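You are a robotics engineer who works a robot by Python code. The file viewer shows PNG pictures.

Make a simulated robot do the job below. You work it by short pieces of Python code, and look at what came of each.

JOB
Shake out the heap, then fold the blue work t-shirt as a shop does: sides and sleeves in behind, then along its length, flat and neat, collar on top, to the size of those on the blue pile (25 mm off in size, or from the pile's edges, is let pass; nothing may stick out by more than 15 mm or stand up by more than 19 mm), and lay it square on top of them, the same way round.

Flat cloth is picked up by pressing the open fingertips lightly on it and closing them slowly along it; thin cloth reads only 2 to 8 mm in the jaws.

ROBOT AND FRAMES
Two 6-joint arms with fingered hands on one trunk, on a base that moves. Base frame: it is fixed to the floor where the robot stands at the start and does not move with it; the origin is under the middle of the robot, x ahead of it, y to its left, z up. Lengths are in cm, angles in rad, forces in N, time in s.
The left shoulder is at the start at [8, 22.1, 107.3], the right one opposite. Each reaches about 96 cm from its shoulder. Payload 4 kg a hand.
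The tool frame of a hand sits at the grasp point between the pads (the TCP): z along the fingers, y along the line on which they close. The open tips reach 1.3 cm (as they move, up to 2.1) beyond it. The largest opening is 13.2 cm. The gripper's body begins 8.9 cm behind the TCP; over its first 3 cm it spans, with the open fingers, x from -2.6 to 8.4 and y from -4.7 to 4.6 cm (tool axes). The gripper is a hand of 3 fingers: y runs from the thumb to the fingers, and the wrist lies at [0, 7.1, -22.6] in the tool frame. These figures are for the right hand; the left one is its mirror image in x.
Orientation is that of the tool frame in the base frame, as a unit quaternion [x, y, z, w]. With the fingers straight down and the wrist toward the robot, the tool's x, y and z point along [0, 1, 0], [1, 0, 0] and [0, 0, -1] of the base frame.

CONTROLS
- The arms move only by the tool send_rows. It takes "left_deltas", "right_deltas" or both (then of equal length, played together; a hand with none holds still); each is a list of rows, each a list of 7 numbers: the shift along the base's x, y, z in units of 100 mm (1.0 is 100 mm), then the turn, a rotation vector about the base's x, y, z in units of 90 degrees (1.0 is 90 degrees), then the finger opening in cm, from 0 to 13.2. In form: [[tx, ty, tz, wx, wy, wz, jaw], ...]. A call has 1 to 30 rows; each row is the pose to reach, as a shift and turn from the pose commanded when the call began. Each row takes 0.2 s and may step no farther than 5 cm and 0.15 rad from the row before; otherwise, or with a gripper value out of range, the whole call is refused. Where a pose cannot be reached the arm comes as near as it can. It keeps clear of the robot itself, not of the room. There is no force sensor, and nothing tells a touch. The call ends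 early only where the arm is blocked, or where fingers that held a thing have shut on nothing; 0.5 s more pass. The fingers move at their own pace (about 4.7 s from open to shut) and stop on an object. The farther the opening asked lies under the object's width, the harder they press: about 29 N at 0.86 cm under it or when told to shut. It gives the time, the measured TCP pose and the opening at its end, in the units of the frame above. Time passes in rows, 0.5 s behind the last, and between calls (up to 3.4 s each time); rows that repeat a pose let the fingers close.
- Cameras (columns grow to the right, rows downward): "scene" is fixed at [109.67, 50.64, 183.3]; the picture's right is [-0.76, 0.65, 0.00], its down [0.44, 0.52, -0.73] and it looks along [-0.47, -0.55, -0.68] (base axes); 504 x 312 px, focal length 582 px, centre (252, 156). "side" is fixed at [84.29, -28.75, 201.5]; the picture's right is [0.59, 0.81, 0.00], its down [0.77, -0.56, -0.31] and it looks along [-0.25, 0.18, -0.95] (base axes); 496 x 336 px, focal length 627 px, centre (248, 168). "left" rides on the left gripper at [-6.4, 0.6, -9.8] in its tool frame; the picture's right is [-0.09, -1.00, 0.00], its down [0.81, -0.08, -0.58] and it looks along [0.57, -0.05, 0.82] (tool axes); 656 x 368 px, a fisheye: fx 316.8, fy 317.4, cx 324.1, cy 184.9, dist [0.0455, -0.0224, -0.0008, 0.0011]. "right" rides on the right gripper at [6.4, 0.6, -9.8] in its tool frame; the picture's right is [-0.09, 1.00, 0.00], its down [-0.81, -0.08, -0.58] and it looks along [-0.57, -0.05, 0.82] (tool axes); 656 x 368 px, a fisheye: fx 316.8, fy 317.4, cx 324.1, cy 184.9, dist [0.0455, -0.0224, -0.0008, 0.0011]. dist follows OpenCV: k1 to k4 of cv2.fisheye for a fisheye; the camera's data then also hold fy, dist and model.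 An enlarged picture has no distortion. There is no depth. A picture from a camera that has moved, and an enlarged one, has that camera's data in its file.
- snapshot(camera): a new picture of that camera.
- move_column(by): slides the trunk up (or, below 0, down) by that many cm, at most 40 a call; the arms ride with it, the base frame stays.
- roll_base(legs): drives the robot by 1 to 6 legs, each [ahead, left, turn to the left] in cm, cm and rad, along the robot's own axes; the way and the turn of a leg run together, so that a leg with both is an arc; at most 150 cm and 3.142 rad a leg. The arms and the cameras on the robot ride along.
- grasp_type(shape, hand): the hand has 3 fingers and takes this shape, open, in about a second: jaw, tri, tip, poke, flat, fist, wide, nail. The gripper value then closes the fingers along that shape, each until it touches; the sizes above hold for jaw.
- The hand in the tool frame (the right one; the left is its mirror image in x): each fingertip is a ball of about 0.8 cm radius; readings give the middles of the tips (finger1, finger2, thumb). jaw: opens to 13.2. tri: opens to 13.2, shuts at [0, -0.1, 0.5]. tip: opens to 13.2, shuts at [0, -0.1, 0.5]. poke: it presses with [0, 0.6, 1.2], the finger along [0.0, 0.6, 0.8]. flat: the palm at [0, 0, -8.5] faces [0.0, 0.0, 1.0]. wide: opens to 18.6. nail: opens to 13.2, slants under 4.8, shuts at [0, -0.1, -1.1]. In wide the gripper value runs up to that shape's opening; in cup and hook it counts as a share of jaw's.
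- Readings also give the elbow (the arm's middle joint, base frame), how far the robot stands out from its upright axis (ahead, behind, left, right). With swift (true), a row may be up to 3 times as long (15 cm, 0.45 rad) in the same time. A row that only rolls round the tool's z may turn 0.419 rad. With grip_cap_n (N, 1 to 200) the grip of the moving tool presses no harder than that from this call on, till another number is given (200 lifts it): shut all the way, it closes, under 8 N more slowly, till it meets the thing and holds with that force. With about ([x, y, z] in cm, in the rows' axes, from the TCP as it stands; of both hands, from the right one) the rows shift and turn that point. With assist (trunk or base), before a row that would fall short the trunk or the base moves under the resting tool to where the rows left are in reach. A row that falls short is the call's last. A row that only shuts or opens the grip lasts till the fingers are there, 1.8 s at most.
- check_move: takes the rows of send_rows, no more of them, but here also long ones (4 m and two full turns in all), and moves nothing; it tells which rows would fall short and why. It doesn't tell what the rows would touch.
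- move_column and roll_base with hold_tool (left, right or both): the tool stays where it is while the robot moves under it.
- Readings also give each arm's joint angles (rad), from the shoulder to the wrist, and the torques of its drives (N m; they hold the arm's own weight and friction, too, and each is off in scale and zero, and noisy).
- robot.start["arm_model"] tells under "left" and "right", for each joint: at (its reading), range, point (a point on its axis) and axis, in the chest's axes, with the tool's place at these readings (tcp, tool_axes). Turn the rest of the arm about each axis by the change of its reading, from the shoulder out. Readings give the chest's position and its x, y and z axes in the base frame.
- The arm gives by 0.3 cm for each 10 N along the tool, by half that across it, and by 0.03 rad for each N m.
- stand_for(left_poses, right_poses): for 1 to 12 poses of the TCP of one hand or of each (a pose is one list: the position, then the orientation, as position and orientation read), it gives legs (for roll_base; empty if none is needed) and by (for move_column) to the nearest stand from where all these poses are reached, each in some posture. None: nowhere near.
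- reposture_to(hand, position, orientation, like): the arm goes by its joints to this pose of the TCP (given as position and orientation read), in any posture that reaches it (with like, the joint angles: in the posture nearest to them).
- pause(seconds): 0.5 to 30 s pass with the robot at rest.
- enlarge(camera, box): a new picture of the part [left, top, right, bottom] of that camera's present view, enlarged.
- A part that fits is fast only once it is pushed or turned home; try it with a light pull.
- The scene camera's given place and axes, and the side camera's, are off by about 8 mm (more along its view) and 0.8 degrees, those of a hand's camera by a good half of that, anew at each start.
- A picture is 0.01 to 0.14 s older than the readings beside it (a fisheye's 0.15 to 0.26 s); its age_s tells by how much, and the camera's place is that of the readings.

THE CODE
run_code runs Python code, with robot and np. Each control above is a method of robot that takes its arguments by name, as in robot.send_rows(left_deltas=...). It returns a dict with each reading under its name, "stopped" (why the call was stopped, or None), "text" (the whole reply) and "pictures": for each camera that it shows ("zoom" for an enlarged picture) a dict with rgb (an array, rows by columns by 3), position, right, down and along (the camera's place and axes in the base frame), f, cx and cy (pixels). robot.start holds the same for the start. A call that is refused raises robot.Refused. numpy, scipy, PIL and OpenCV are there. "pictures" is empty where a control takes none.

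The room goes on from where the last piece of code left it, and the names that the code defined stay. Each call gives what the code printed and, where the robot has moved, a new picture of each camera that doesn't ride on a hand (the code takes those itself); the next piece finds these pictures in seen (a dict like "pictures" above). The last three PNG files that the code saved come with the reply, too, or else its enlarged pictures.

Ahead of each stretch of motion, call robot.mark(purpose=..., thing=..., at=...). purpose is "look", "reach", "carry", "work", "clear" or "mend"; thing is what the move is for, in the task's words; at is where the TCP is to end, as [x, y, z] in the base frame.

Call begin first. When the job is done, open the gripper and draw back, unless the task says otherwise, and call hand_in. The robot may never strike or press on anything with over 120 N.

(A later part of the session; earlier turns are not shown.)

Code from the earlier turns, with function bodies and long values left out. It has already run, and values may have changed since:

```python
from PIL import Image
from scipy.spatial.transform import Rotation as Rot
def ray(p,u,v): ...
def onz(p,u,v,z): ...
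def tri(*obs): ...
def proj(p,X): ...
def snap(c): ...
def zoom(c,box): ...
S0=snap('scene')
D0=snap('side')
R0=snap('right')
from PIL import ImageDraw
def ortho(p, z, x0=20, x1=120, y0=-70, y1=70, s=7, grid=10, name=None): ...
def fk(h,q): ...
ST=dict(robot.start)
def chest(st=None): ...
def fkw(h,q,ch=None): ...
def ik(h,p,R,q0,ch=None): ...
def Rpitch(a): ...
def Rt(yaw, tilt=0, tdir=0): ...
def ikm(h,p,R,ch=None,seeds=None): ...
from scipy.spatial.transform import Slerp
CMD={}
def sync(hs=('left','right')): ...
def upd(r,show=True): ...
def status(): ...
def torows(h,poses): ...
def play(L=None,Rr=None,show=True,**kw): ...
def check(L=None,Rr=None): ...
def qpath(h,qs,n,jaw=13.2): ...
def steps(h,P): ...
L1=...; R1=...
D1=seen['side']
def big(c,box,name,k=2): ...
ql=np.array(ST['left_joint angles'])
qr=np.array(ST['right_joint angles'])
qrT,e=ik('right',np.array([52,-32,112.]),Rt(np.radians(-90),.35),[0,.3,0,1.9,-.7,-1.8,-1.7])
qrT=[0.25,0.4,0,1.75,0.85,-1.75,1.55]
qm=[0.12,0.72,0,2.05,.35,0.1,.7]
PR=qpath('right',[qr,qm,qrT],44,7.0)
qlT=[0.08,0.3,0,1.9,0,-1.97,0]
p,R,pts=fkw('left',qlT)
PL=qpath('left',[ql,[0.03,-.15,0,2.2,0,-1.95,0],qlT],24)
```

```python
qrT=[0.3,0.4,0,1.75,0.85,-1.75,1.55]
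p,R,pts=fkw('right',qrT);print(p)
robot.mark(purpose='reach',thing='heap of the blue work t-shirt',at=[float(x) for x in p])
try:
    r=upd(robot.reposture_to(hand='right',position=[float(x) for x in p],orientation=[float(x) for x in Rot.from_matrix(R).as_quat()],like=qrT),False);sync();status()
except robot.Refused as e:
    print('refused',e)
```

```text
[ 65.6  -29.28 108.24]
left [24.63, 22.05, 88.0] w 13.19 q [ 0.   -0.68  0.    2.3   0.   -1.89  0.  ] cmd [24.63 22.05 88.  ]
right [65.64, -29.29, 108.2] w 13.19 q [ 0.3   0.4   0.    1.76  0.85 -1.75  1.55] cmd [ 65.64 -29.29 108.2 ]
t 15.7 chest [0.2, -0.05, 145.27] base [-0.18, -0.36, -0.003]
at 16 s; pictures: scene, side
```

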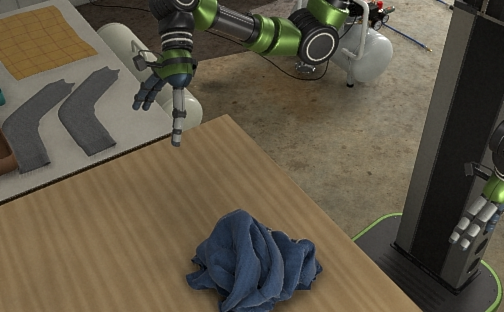

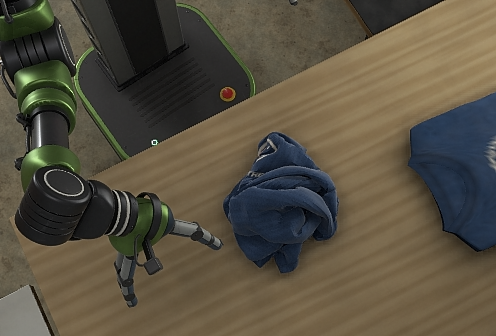

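```python
ql=np.array(ST['left_joint angles'])
qlT=[0.1,0.35,0,1.85,0.1,-1.98,0.1]
PL=qpath('left',[ql,[0.03,-.15,0,2.2,0.03,-1.95,0.03],qlT],16);print(steps('left',PL),PL[-1][0])
robot.mark(purpose='reach',thing='heap of the blue work t-shirt',at=[float(x) for x in PL[-1][0]])
r=play(PL)
L2=snap('left');R2=snap('right')
def sv(p,name,k=1.5,gain=1.0):
    g=np.clip(p['rgb'].astype(float)/255*gain,0,1)**(0.85)
    im=Image.fromarray((g*255).astype(np.uint8));im.resize((int(im.width*k),int(im.height*k)),Image.LANCZOS).save(name)
sv(L2,'l.png');sv(R2,'r.png')
```

```text
(np.float64(3.7763648987581795), 0.05938898981987944) [ 67.85  26.57 109.14]
left [67.75, 26.59, 109.12] w 13.19 q [ 0.1   0.34  0.    1.86  0.1  -1.98  0.1 ] cmd [ 67.85  26.57 109.14]
right [65.61, -29.26, 108.26] w 13.19 q [ 0.3   0.39  0.    1.77  0.85 -1.76  1.56] cmd [ 65.64 -29.29 108.2 ]
t 20.2 chest [0.41, -0.04, 145.27] base [-0.18, -0.36, -0.003]
at 20 s; pictures: scene, side, l.png, r.png
```

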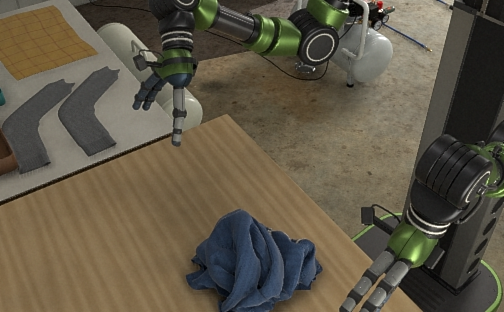

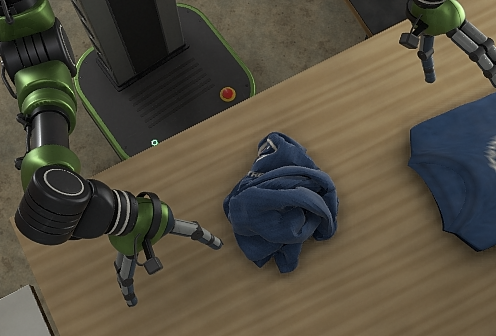

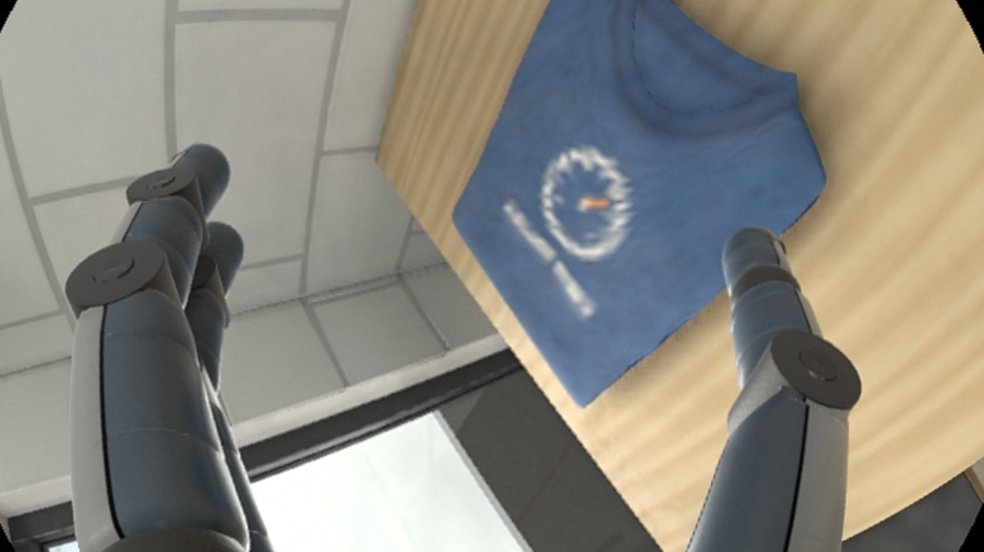

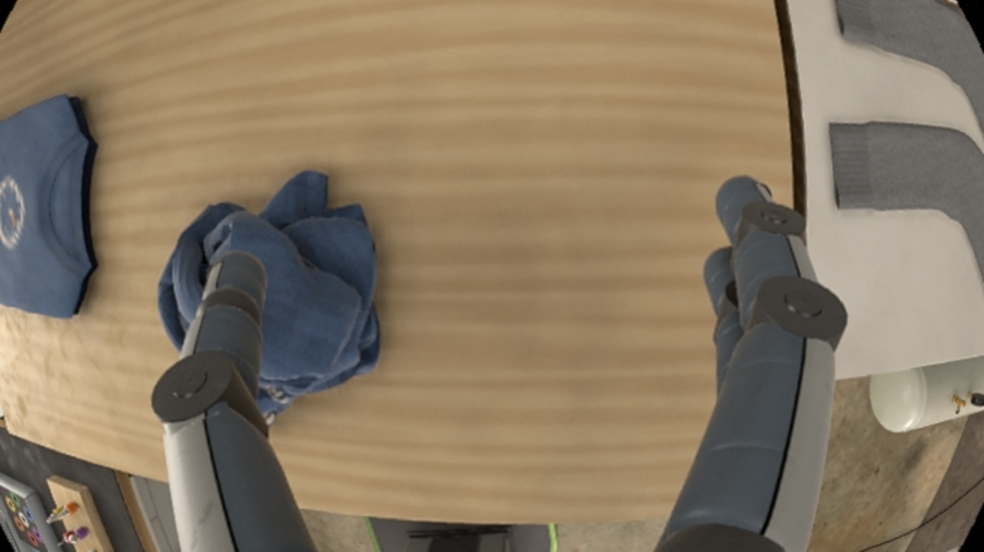

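```python
D2=seen['side'];S2=seen['scene']
k=1.5
print('near collar corner',tri((L2,826/k,184/k),(R2,72/k,318/k),(D2,410,129)))
print('near neck',tri((L2,797/k,74/k),(R2,91/k,266/k),(D2,412,157)))
print('needle',tri((L2,597/k,204/k),(R2,14/k,216/k)))
print('table far left corner',onz(L2,376/k,160/k,80))
ortho(L2,85,x0=55,x1=110,y0=10,y1=70,s=14,grid=5,name='a.png');ortho(R2,85,x0=55,x1=110,y0=10,y1=70,s=14,grid=5,name='b.png');ortho(D2,85,x0=55,x1=110,y0=10,y1=70,s=14,grid=5,name='c.png')
```

```text
near collar corner (array([65.73, 25.05, 82.88]), [0.19922021666860443, 0.18108626293773608, 0.26779604833113785])
near neck (array([70.9 , 20.41, 82.32]), [0.8438642901269134, 0.8456638704358365, 1.477700845359153])
needle (array([81.43, 36.98, 82.34]), [0.2528587836150426, 0.2528587836150395])
table far left corner [125.83  55.78  80.  ]
at 20 s; pictures: a.png, b.png, c.png
```

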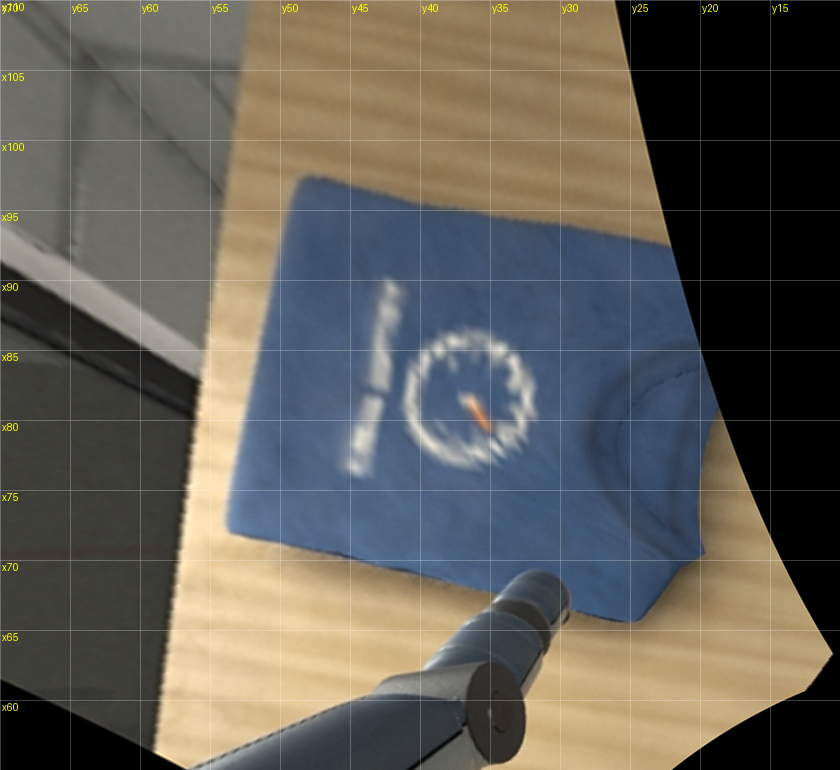

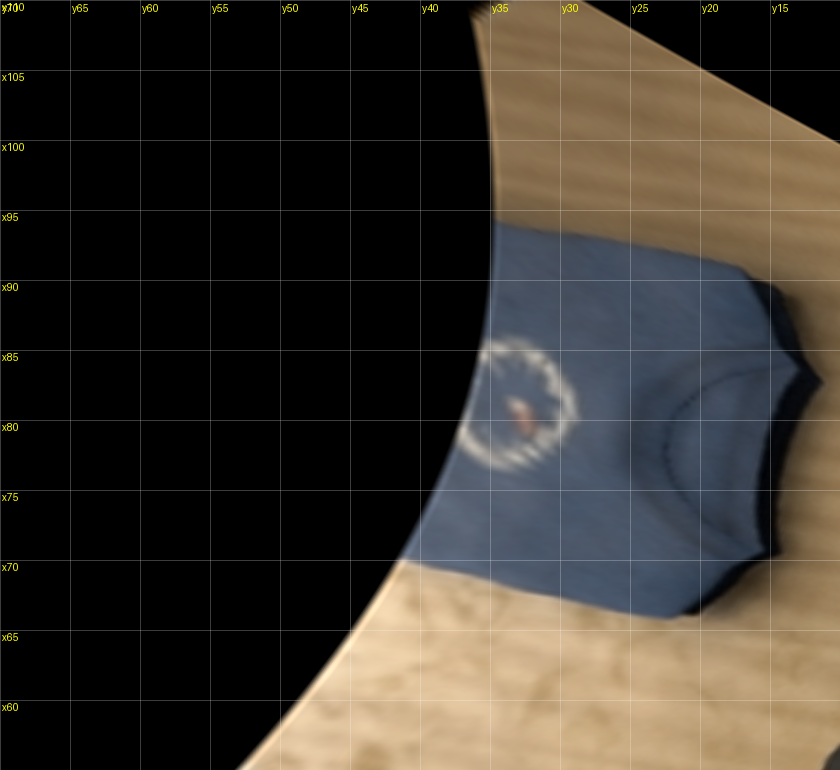

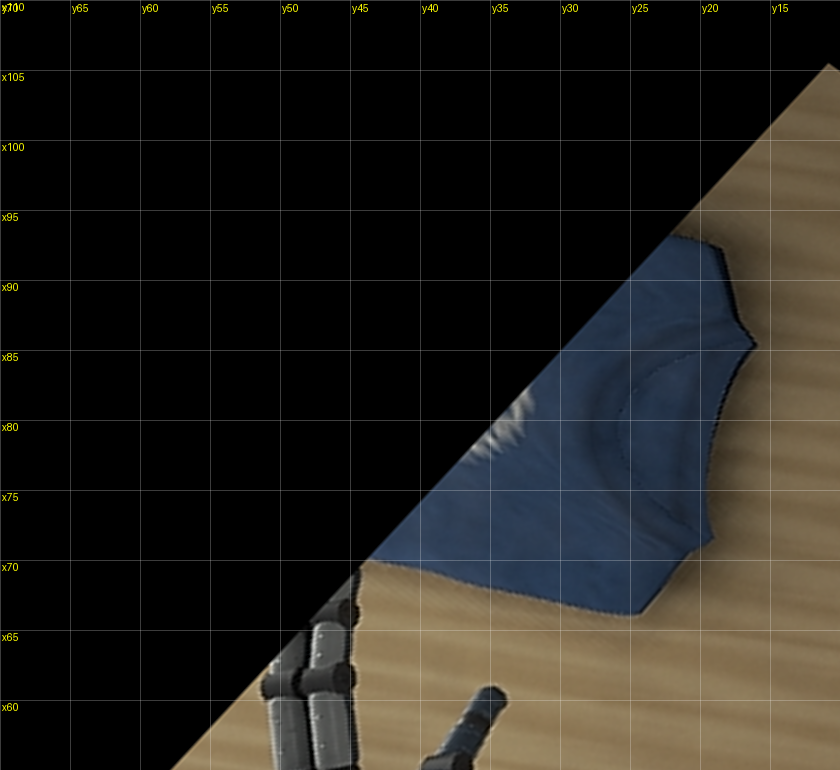

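```python
def tips(h,st=None):
    st=st or ST
    R=Rot.from_quat(st[h+'_orientation']).as_matrix();return np.array(st[h+'_fingertips'])@R.T+st[h+'_position']
LOG=[]
def log():
    d={'st':dict(ST),'D':snap('side'),'S':snap('scene'),'L':snap('left'),'R':snap('right')};LOG.append(d);return d
log()
def overlay(z,pts,name,k=2,gain=1.25):
    g=np.clip(z['rgb'].astype(float)/255*gain,0,1)**0.8
    im=Image.fromarray((g*255).astype(np.uint8)).resize((int(z['rgb'].shape[1]*k),int(z['rgb'].shape[0]*k)),Image.LANCZOS);d=ImageDraw.Draw(im)
    for X in pts:
        u,v=(proj(z,X)+.5)*k;d.ellipse([u-3,v-3,u+3,v+3],outline=(255,0,0))
    im.save(name)
z=zoom('right',[90,100,270,290]);overlay(z,[], 'a.png',1.5)
zd=zoom('side',[100,200,260,320]);overlay(zd,tips('right'),'b.png')
zs=zoom('scene',[110,60,230,160]);overlay(zs,tips('right'),'c.png')
print(tips('right'));print({k:v for k,v in zd.items() if k!='rgb'})
```

```text
[[ 66.16 -36.69 107.95]
 [ 64.   -36.44 106.86]
 [ 66.55 -21.77 108.42]]
{'position': array([ 84.29, -28.75, 201.5 ]), 'right': array([0.59, 0.81, 0.  ]), 'down': array([ 0.77, -0.56, -0.31]), 'along': array([-0.25,  0.18, -0.95]), 'f': 1755.6, 'cx': 438.4, 'cy': -89.6, 'age_s': 0.079}
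at 20 s; pictures: a.png, b.png, c.png
```

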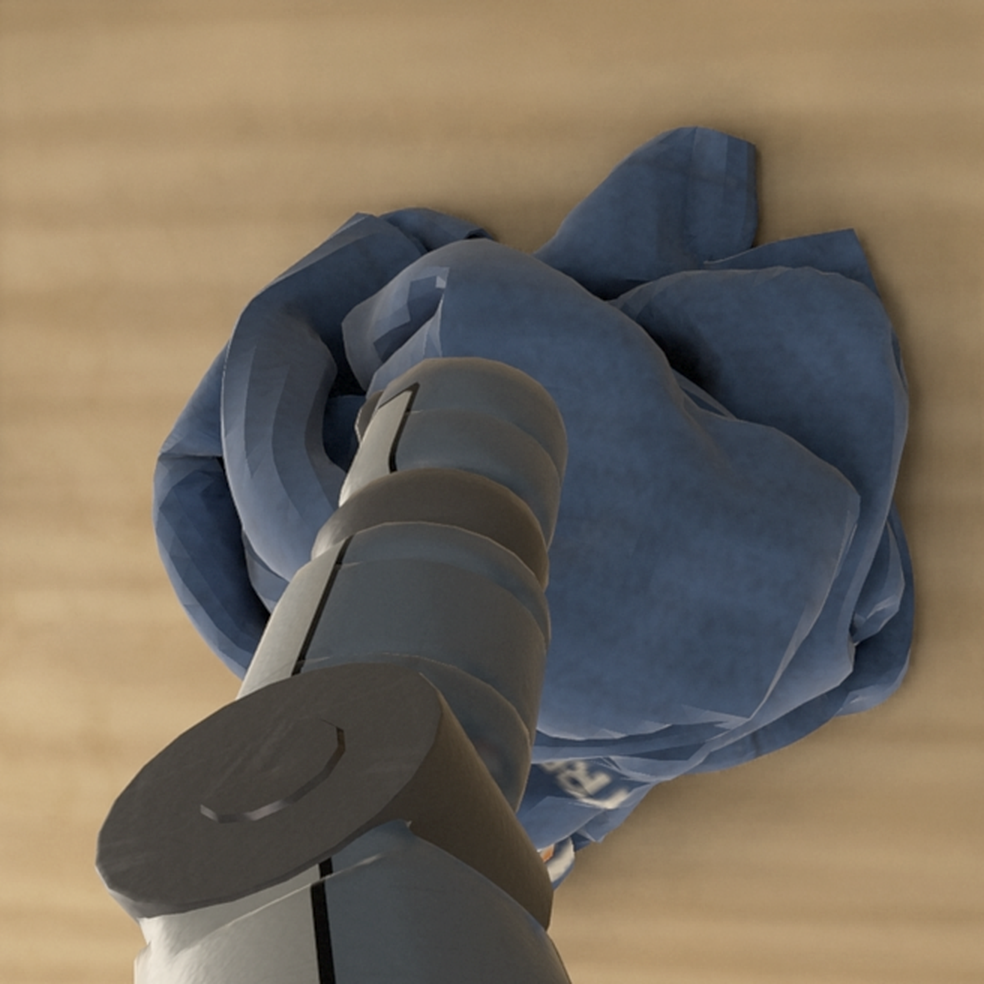

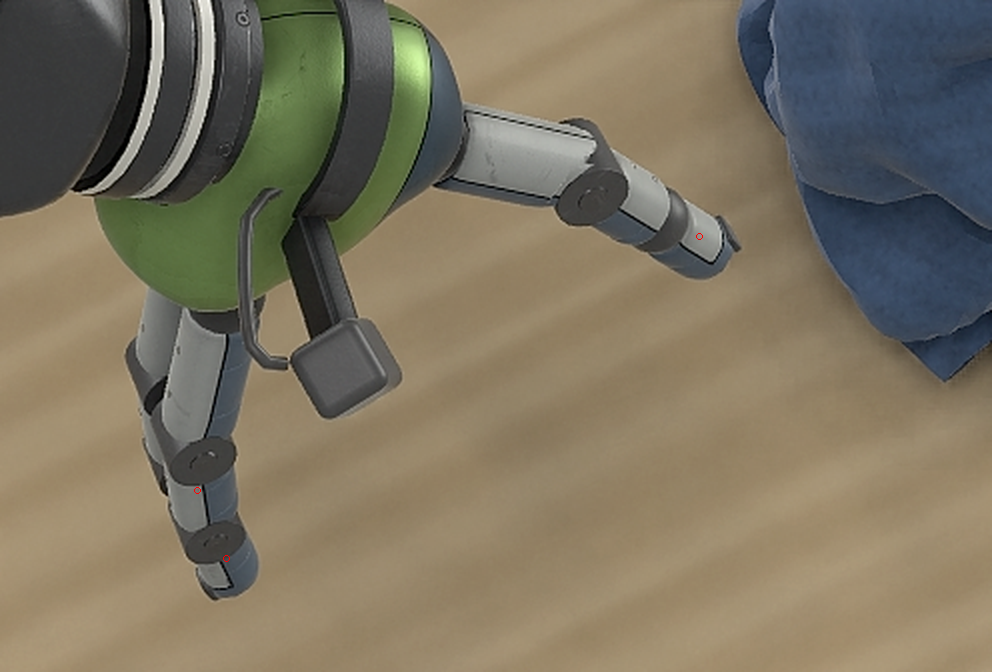

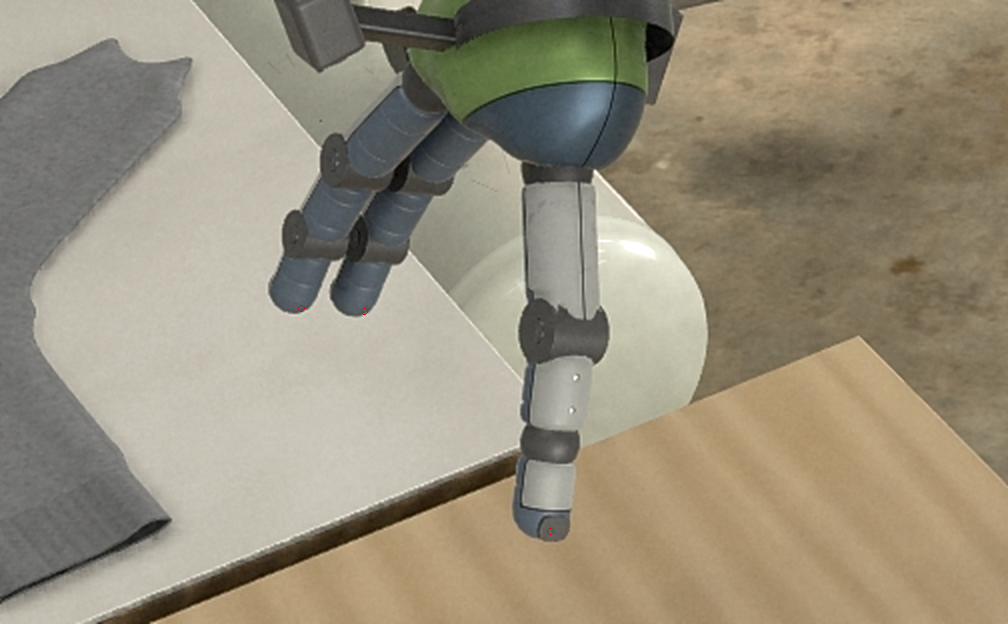

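```python
def line(h,wps,vmax=4.0,wmax=0.13,n=None,start=None,ease=True):
    # wps: list of (p,R,jaw); smooth path through the points from the commanded pose
    from scipy.interpolate import PchipInterpolator
    W=[start or CMD[h]]+[list(w) for w in wps]
    for i in range(1,len(W)):
        for k in range(3):
            if W[i][k] is None: W[i][k]=W[i-1][k]
    P=np.array([w[0] for w in W],float);Rs=Rot.from_matrix([w[1] for w in W]);J=np.array([w[2] for w in W],float)
    seg=[max(np.linalg.norm(P[i+1]-P[i])/vmax,(Rs[i+1]*Rs[i].inv()).magnitude()/wmax,.3) for i in range(len(W)-1)]
    T=np.r_[0,np.cumsum(seg)]
    fp=PchipInterpolator(T,P) if len(T)>2 else (lambda t:P[0]+(P[1]-P[0])*t/T[1])
    fr=Slerp(T,Rs)
    def make(n):
        if ease and n>3:
            w=np.minimum(1,np.minimum(np.arange(1,n+1),np.arange(n,0,-1))/3.+.05)
        else: w=np.ones(n)
        ts=np.minimum(np.cumsum(w)/w.sum()*T[-1],T[-1])
        return [(np.array(fp(t)),fr(t).as_matrix(),float(np.interp(t,T,J))) for t in ts]
    if n: return make(n)
    n=max(1,int(np.ceil(T[-1])))
    while True:
        o=make(n);pp=[W[0]]+o
        a=max(np.linalg.norm(np.array(x[0])-y[0]) for x,y in zip(pp,pp[1:]));b=max(Rot.from_matrix(x[1]@y[1].T).magnitude() for x,y in zip(pp,pp[1:]))
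        if a<=min(vmax*1.1,4.9) and b<=min(wmax*1.1,.148): return o
        n+=1
def both(wl,wr,**kw):
    n=max(len(line('left',wl,**kw)),len(line('right',wr,**kw)))
    return line('left',wl,n=n,**kw),line('right',wr,n=n,**kw)
def trace(h,P,q=None,ch=None,every=3,verbose=True):
    q=np.array(q if q is not None else ST[h+'_joint angles']);worst=0;out=[]
    for i in list(range(0,len(P)-1,every))+[len(P)-1]:
        q,e=ik(h,np.array(P[i][0]),P[i][1],q,ch);worst=max(worst,e);out.append((i,round(e,1)))
    if verbose: print(h,'worst',round(worst,2),'qend',q,[o for o in out if o[1]>.1])
    return q,worst
def mk(purpose,thing,p): robot.mark(purpose=purpose,thing=thing,at=[round(float(x),1) for x in p])
rad=np.radians
PL=line('left',[([53,9,102],Rt(rad(90),.4),13.2)]);trace('left',PL)
mk('reach','collar end of the heap',PL[-1][0]);r=play(PL);d=log();sv(d['L'],'l.png')
```

```text
left worst 0.24 qend [-0.16  0.05  0.    2.08  0.63 -1.6   1.78] [(3, np.float64(0.2))]
left [65.07, 23.34, 107.63] w 13.19 q [ 0.04  0.3   0.    1.92  0.22 -2.01  0.45] cmd [ 53.   9. 102.]
right [65.61, -29.27, 108.25] w 13.19 q [ 0.3   0.39  0.    1.77  0.85 -1.76  1.56] cmd [ 65.64 -29.29 108.2 ]
t 21.4 chest [0.4, -0.04, 145.27] base [-0.18, -0.36, -0.003]
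at 21 s; pictures: scene, side, l.png
```

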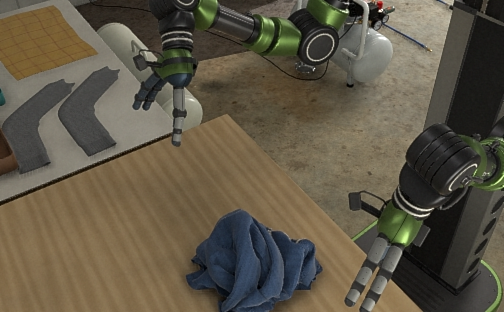

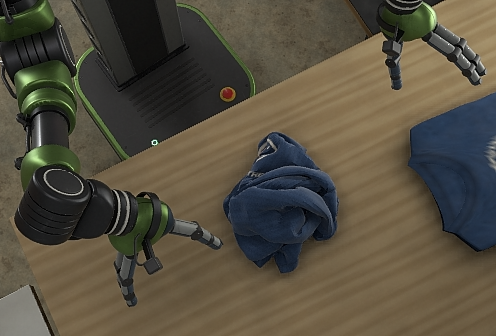

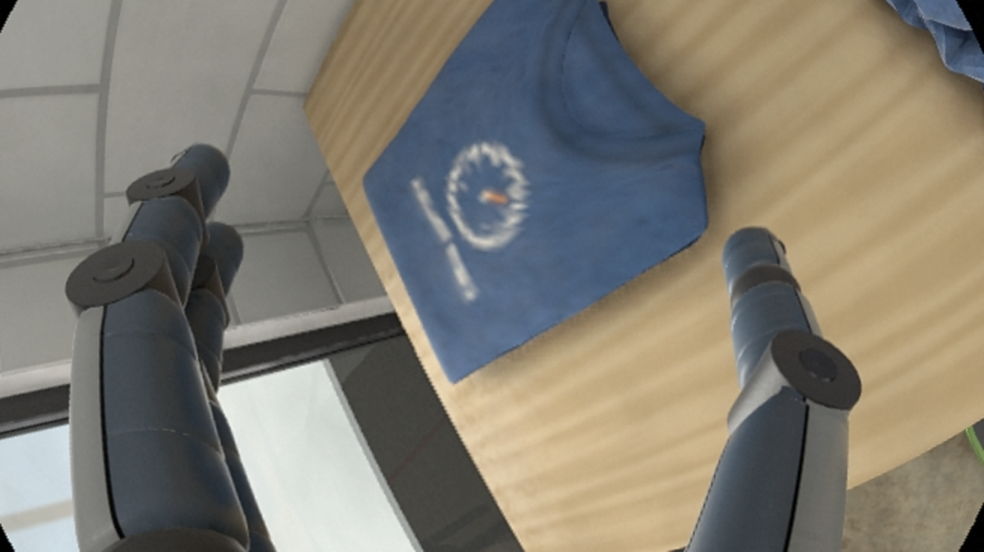

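```python
print(r['text']);print([k for k in r.keys()])
```

```text
t: 21.4
left_position: [65.07, 23.34, 107.63]
left_orientation: [0.475, 0.78, 0.257, 0.315]
left_grip_width: 13.19
left_shape: jaw
left_fingertips: [[-1.15, 7.45, 0.48], [1.13, 7.36, 0.44], [0.01, -7.47, 0.41]]
left_joint angles: [0.044, 0.295, 0.0, 1.915, 0.22, -2.009, 0.454]
left_joint torques: [-0.52, 14.08, 0.03, 7.47, 0.28, 0.33, 0.01]
left_elbow: [22.5, 22.7, 110.5]
left hand out of reach, approached as far as the arm can: row 4 (row 4: joint 5 at its end (1 is at the shoulder); short by 2.1 cm and 0.14 rad)
right_position: [65.61, -29.27, 108.25]
right_orientation: [0.97, -0.057, 0.234, -0.019]
right_grip_width: 13.19
right_shape: jaw
right_fingertips: [[1.23, 7.34, 0.45], [-1.2, 7.38, 0.44], [0.01, -7.54, 0.36]]
right_joint angles: [0.302, 0.394, 0.0, 1.766, 0.853, -1.758, 1.557]
right_joint torques: [0.38, 11.21, 0.01, 5.54, 0.46, 0.52, -0.37]
right_elbow: [25.1, -27.4, 112.1]
left joints allow a turn about the tool's z of: [0.0, -2.443]
trunk travel left (down, up): [-70.5, 13.5]
robot x, y, heading: [-0.18, -0.36, -0.003]
stands out: [71.0, 29.0, 30.0, 42.0]
chest position: [0.4, -0.04, 145.27]
chest axes: [[1.0, 0.0, -0.0027], [0.0, 1.0, 0.0003], [0.0027, -0.0003, 1.0]]
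['stopped', 'text', 't', 'left_position', 'left_orientation', 'left_grip_width', 'left_shape', 'left_fingertips', 'left_joint angles', 'left_joint torques', 'left_elbow', 'left hand out of reach, approached as far as the arm can', 'right_position', 'right_orientation', 'right_grip_width', 'right_shape', 'right_fingertips', 'right_joint angles', 'right_joint torques', 'right_elbow', "left joints allow a turn about the tool's z of", 'trunk travel left (down, up)', 'robot x, y, heading', 'stands out', 'chest position', 'chest axes', 'pictures']
at 21 s; pictures: none, as the robot has not moved
```

```python
sync(['left'])
def play(L=None,Rr=None,show=True,chk=True,**kw):
    P={h:list(v) for h,v in(('left',L),('right',Rr)) if v}
    n=max(len(v) for v in P.values())
    for h in P: P[h]+= [P[h][-1]]*(n-len(P[h]))
    if chk:
        idx=np.unique(np.round(np.linspace(0,n-1,min(n,30))).astype(int))
        r=robot.check_move(**{h+'_deltas':torows(h,[P[h][i] for i in idx]) for h in P})
        if 'fall short' in r['text']: raise RuntimeError('CHECK n=%d: '%n+r['text'][:700])
    k=int(np.ceil(n/30));m=int(np.ceil(n/k))
    for i in range(0,n,m):
        r=robot.send_rows(**{h+'_deltas':torows(h,P[h][i:i+m]) for h in P},**kw)
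        upd(r,False)
        for h in P:
            p,R,j=P[h][i:i+m][-1];CMD[h]=[np.array(p,float),R,j]
        bad=[l for l in r['text'].split('\n') if 'out of reach' in l or 'short' in l or 'blocked' in l]
        if r.get('stopped') or bad:
            sync(P.keys());status();raise RuntimeError('ENDED EARLY %s %s'%(r.get('stopped'),bad))
    if show: status()
    return r
qT,e=ik('left',np.array([53,9,102.]),Rt(rad(90),.4),[-.16,.05,0,2.08,.63,-1.6,1.78])
PL=qpath('left',[ST['left_joint angles'],qT],13);print(steps('left',PL))
r=play(PL);d=log();sv(d['L'],'l.png')
```

```text
(np.float64(1.9999591275967263), 0.1023850741095396)
left [53.21, 8.86, 101.71] w 13.19 q [-0.17  0.04  0.    2.07  0.63 -1.6   1.78] cmd [ 53.2    8.97 101.75]
right [65.61, -29.29, 108.24] w 13.19 q [ 0.3   0.4   0.    1.76  0.85 -1.76  1.56] cmd [ 65.64 -29.29 108.2 ]
t 24.5 chest [0.35, -0.08, 145.27] base [-0.18, -0.36, -0.003]
at 25 s; pictures: scene, side, l.png
```

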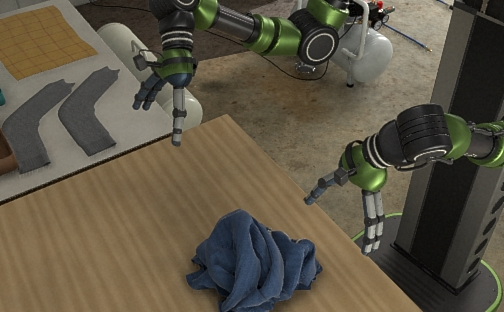

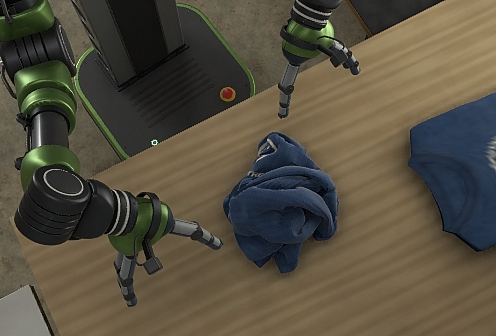

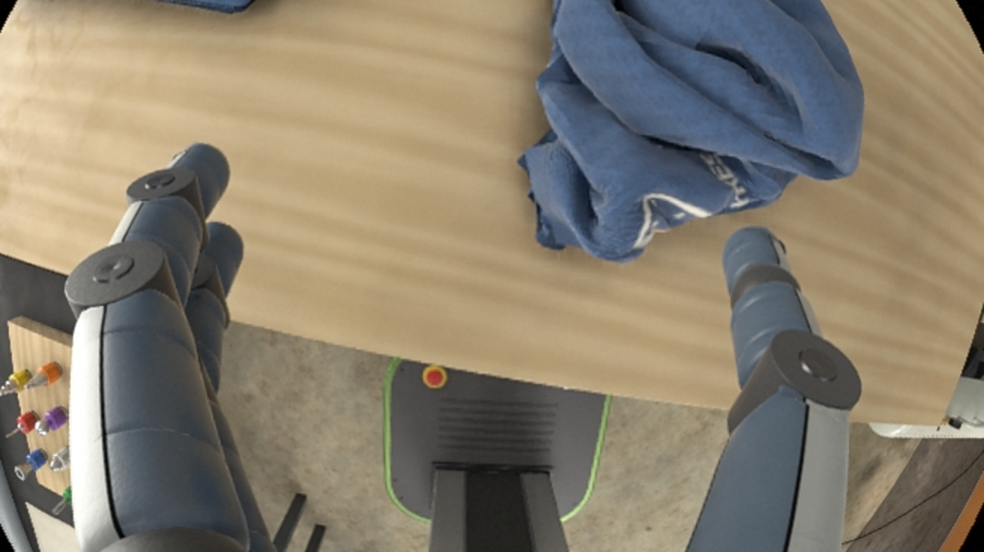

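```python
zl=zoom('left',[320,40,480,190]);overlay(zl,[],'a.png',1.5)
zs=zoom('scene',[255,225,335,305]);overlay(zs,[],'b.png',2)
L3=d['L'];k=1.5
print('hem tip',tri((R2,328/k,176/k),(S2,186,275.5),(D2,281,273)))
print('2nd tip',tri((R2,359/k,204/k),(S2,191,260),(D2,259,267)))
print('collar tip',tri((L3,517/k,161/k),(S2,323,269),(D2,317,167)))
print('corner',tri((L3,941/k,427/k),(S0,226,114),(D0,9,217),(R0,372,208)))
print('corner',tri((L3,941/k,427/k),(R0,372,208)))
```

```text
hem tip (array([ 73.19, -13.33,  80.82]), [0.31641169696378224, 0.16218575669287938, 0.40661623835948735])
2nd tip (array([ 69.98, -15.92,  80.96]), [0.14414578911241915, 0.057605564473999976, 0.1580854142397858])
collar tip (array([57.21,  6.17, 86.28]), [1.1747990186547437, 3.7329466458474205, 4.791616572045908])
corner (array([ 32.95, -50.15,  80.66]), [0.5926598431983309, 0.20415698211537667, 0.2534472878978989, 0.5881261286335391])
corner (array([ 32.84, -50.91,  80.05]), [0.5279728714180323, 0.5279728714180464])
at 25 s; pictures: a.png, b.png
```

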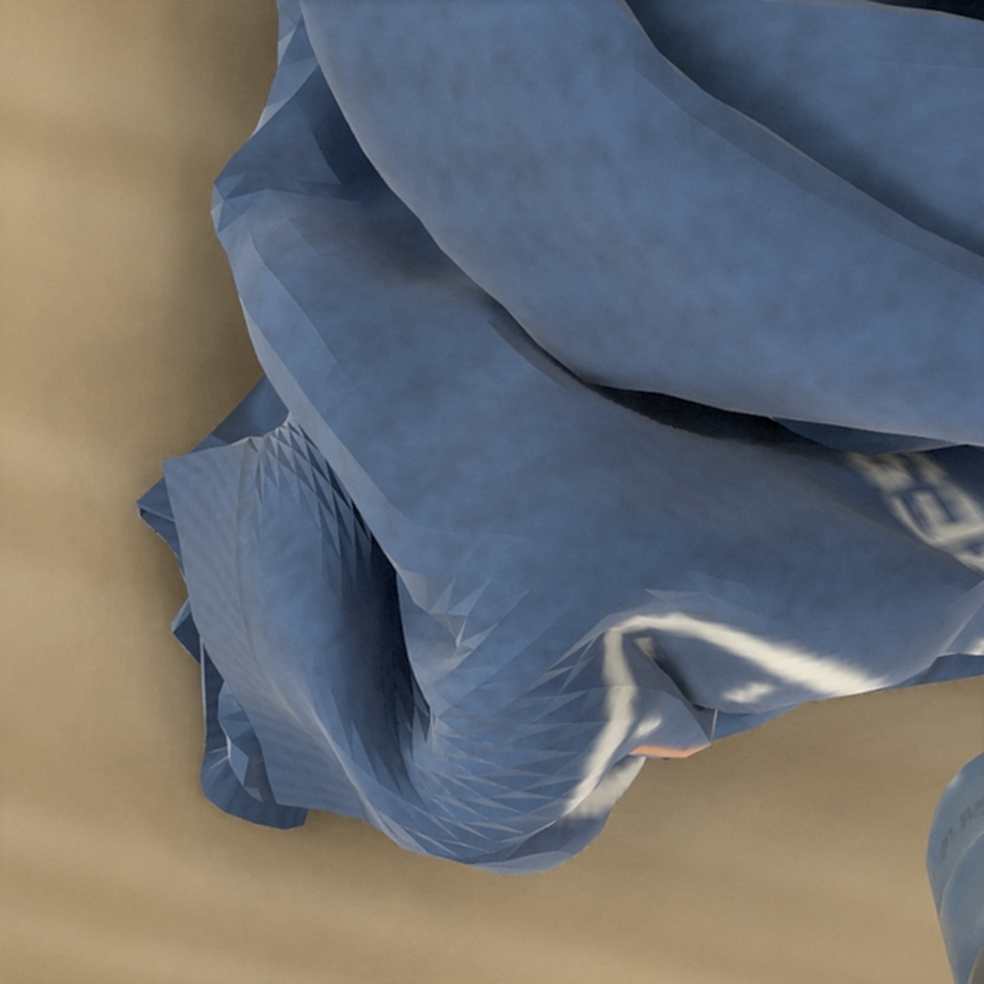

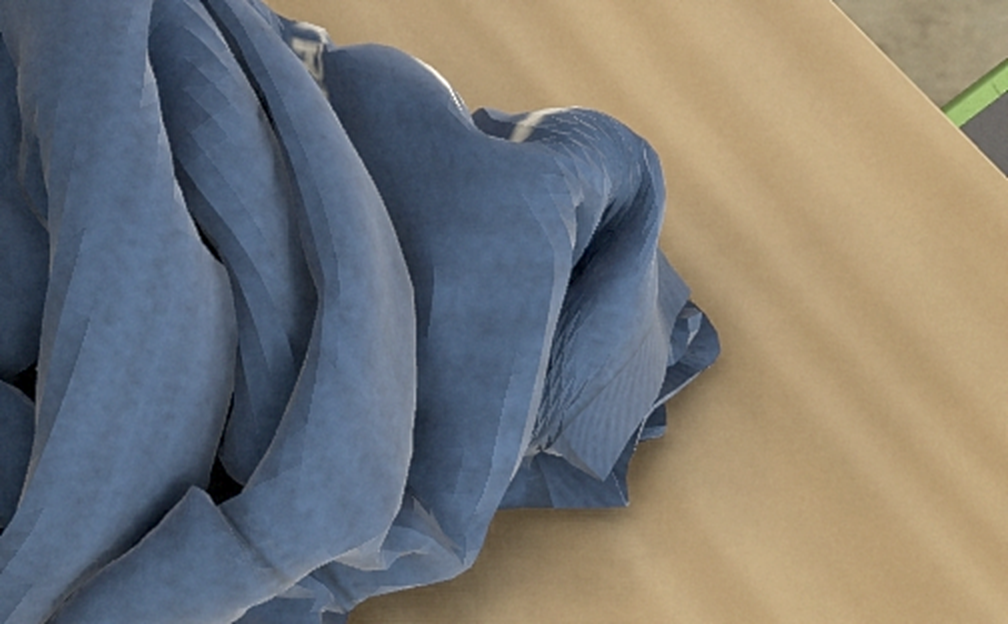

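```python
mk('reach','heap of the blue work t-shirt',CMD['left'][0])
r=upd(robot.roll_base(legs=[[13.6,-5.5,-0.124]],hold_tool='both'),False);sync();status();print(ST['chest axes'])
print([l for l in r['text'].split('\n') if not l.startswith(('left_','right_'))])
d=log()
```

```text
left [52.99, 8.63, 101.76] w 13.19 q [ 0.2  -0.41  0.    2.48  0.74 -1.7   1.58] cmd [ 52.99   8.63 101.76]
right [65.09, -29.59, 108.27] w 13.19 q [ 0.07  0.12  0.    2.16  0.82 -1.78  1.7 ] cmd [ 65.09 -29.59 108.27]
t 28.2 chest [13.09, -6.35, 145.27] base [12.74, -6.6, -0.134]
[[0.9914, -0.1307, -0.001], [0.1307, 0.9914, -0.0002], [0.0011, 0.0, 1.0]]
['t: 28.2', 'trunk travel left (down, up): [-70.5, 13.5]', 'robot x, y, heading: [12.74, -6.6, -0.134]', 'stands out: [57.0, 29.0, 32.0, 30.0]', 'chest position: [13.09, -6.35, 145.27]', 'chest axes: [[0.9914, -0.1307, -0.001], [0.1307, 0.9914, -0.0002], [0.0011, 0.0, 1.0]]']
at 28 s; pictures: scene, side
```

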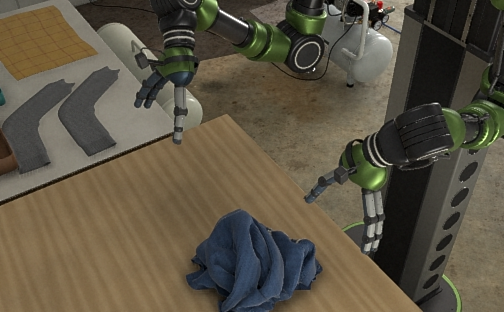

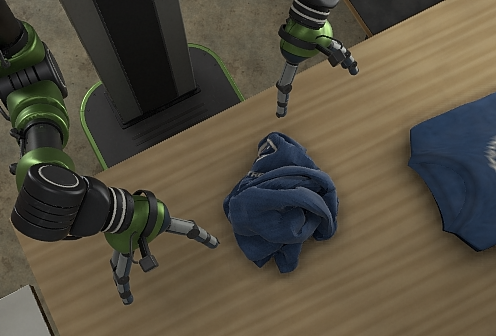

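```python
TH=-0.127
def W(u,v,z): return np.array([u*np.cos(TH)-v*np.sin(TH),u*np.sin(TH)+v*np.cos(TH),z])
def UV(p): return np.array([p[0]*np.cos(TH)+p[1]*np.sin(TH),-p[0]*np.sin(TH)+p[1]*np.cos(TH),p[2]])
PL,PR=both([([53.5,5.5,92],Rt(rad(90),0.0),7.0)],[([70.5,-19,99],Rt(rad(-92),.15),7.5),([72,-12.5,90],Rt(rad(-95),0.0),6.0)],vmax=3)
trace('left',PL);trace('right',PR)
mk('reach','collar and hem of the blue work t-shirt',PR[-1][0])
r=play(PL,PR);d=log();sv(d['L'],'l.png');sv(d['R'],'r.png');print(ST['left_fingertips'],ST['right_fingertips'])
```

```text
left worst 0.0 qend [ 0.07 -0.2   0.    2.08  0.71 -1.76  1.82] []
right worst 0.0 qend [-0.31  0.46  0.    1.2   0.67 -1.47  1.83] []
left [53.46, 5.53, 91.99] w 6.92 q [ 0.07 -0.22  0.    2.09  0.72 -1.76  1.82] cmd [53.5  5.5 92. ]
right [72.01, -12.52, 89.96] w 5.94 q [-0.31  0.45  0.    1.22  0.67 -1.47  1.84] cmd [ 72.  -12.5  90. ]
t 31.5 chest [13.24, -6.33, 145.27] base [12.75, -6.6, -0.134]
[[-1.17, 4.31, 0.49], [1.2, 4.24, 0.52], [0.03, -4.39, 0.39]] [[1.23, 3.79, 0.51], [-1.24, 3.77, 0.49], [-0.05, -3.95, 0.36]]
at 32 s; pictures: scene, side, l.png, r.png
```

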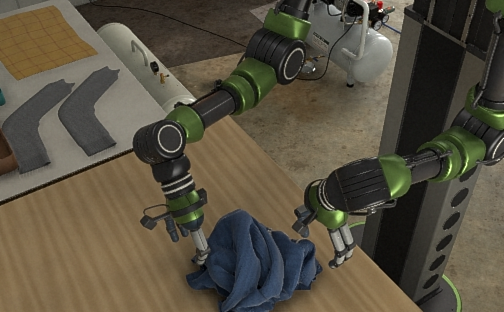

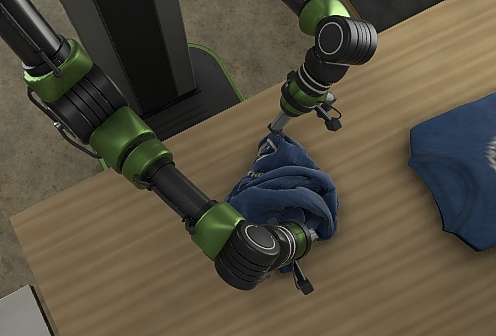

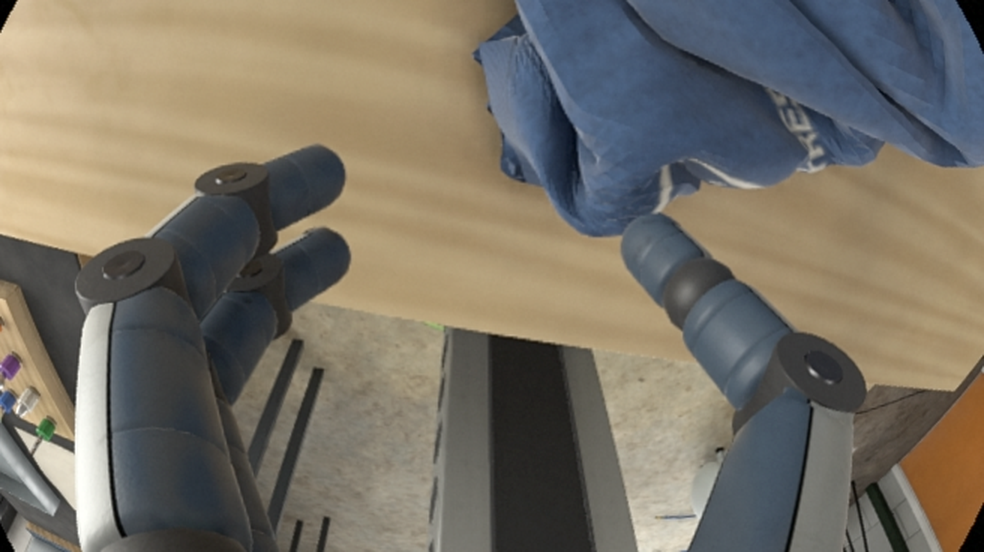

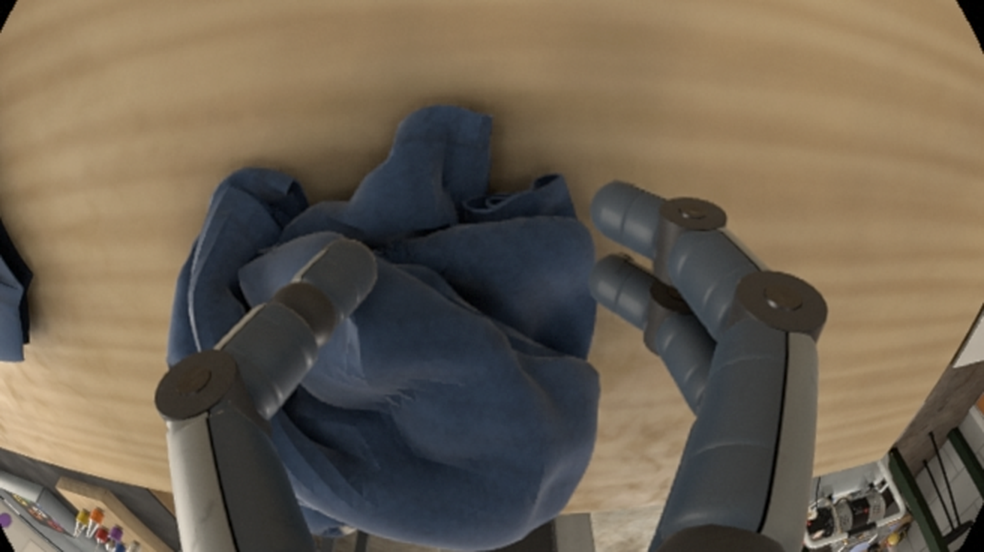

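```python
k=1.5;R4=d['R'];L4=d['L']
zr=zoom('right',[230,50,410,180]);overlay(zr,[],'a.png',1.5)
print('hem tip',tri((R2,328/k,176/k),(R4,492/k,116/k)),tri((R2,328/k,176/k),(R4,492/k,116/k),(S2,186,275.5),(D2,281,273)))
print('2nd',tri((R2,359/k,204/k),(R4,563/k,174/k)))
print('collar tip',tri((L3,517/k,161/k),(L4,473/k,53/k)),'near bit',tri((L3,563/k,250/k),(L4,527/k,183/k)))
print('front collar corner',tri((zl,165/1.5,462/1.5),(zs,603/2,479/2)),'tip',tri((zl,137/1.5,503/1.5),(zs,628/2,503/2)))
print('corner',tri((L4,953/k,390/k),(R0,372,208),(S0,226,114),(D0,9,217)))
# near table edge seen from several places
for z in[79,79.5,80,80.5,81]:
    print(z,[round(UV(onz(p,u,v,z))[0],2) for p,u,v in[(L3,400/k,357/k),(L3,610/k,395/k),(L4,445/k,327/k),(L4,590/k,347/k),(R2,370/k,517/k),(R2,555/k,523/k),(L1,167,50),(L1,165,150),(D0,130,159),(S0,350,240)]])
```

```text
hem tip (array([ 72.93, -13.07,  80.07]), [0.1253783167786996, 0.1253783167787071]) (array([ 73.16, -13.24,  80.86]), [0.35752405114038127, 0.2556446231897363, 0.20661947994280017, 0.38192196545976953])
2nd (array([ 69.85, -15.67,  80.35]), [0.07035117898153073, 0.07035117898154251])
collar tip (array([56.49,  6.23, 79.81]), [0.12707809727666627, 0.12707809727665628]) near bit (array([50.73,  2.89, 81.  ]), [0.42260050035175684, 0.42260050035175867])
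front collar corner (array([56.95,  6.17, 83.45]), [0.15740577749240448, 0.15740577749240392]) tip (array([56.26,  6.48, 82.06]), [0.19707754320868093, 0.1970775432086837])
corner (array([ 32.69, -50.48,  79.84]), [0.5890037626902771, 0.23352784446999642, 0.5792833664966419, 0.4037279215436882])
79 [np.float64(38.99), np.float64(38.87), np.float64(38.65), np.float64(38.89), np.float64(38.46), np.float64(38.47), np.float64(40.19), np.float64(41.14), np.float64(39.03), np.float64(37.95)]
79.5 [np.float64(39.2), np.float64(39.09), np.float64(39.08), np.float64(39.33), np.float64(38.84), np.float64(38.86), np.float64(39.6), np.float64(40.53), np.float64(39.23), np.float64(38.26)]
80 [np.float64(39.42), np.float64(39.3), np.float64(39.52), np.float64(39.76), np.float64(39.23), np.float64(39.24), np.float64(39.01), np.float64(39.91), np.float64(39.42), np.float64(38.57)]
80.5 [np.float64(39.63), np.float64(39.52), np.float64(39.95), np.float64(40.19), np.float64(39.62), np.float64(39.63), np.float64(38.42), np.float64(39.3), np.float64(39.62), np.float64(38.88)]
81 [np.float64(39.84), np.float64(39.73), np.float64(40.39), np.float64(40.62), np.float64(40.01), np.float64(40.02), np.float64(37.84), np.float64(38.68), np.float64(39.82), np.float64(39.19)]
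at 32 s; pictures: a.png
```

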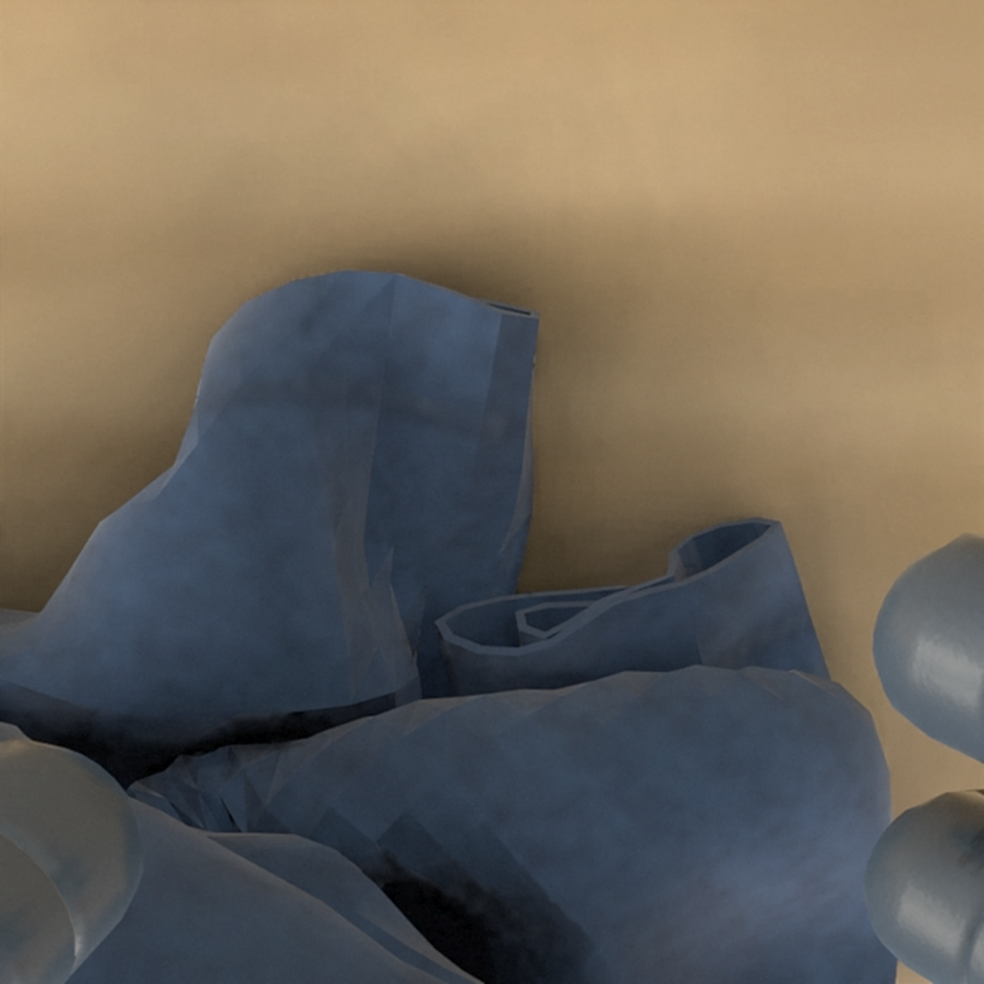

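```python
PL,PR=both([([54,5.0,85],Rt(rad(112)),5.2),([54,5.0,81.7],Rt(rad(115)),5.2)],[([71.9,-11.1,85],Rt(rad(-87)),6.0),([71.8,-11.0,81.4],Rt(rad(-85)),6.0)],vmax=2)
mk('reach','collar and hem of the blue work t-shirt',PR[-1][0])
r=play(PL,PR);print(ST['left_joint torques'],ST['right_joint torques'])
def grip(jl=None,jr=None,n=2,**kw):
    f=lambda h,j:None if j is None else [(CMD[h][0],CMD[h][1],j)]*n
    return play(f('left',jl),f('right',jr),chk=False,**kw)
d=log();sv(d['L'],'l.png');sv(d['R'],'r.png')
```

```text
left [54.06, 4.89, 82.43] w 5.17 q [ 0.03 -0.29  0.    1.87  0.64 -1.23  2.  ] cmd [54.   5.  81.7]
right [71.74, -11.11, 81.52] w 5.96 q [-0.33  0.56  0.    0.78  0.72 -1.32  1.51] cmd [ 71.8 -11.   81.4]
t 33.7 chest [12.96, -6.36, 145.3] base [12.74, -6.61, -0.134]
[0.66, -0.36, 0.1, 0.94, -1.26, -0.02, -0.15] [0.21, 11.58, 0.04, 5.06, 0.22, 0.04, -0.28]
at 34 s; pictures: scene, side, l.png, r.png
```

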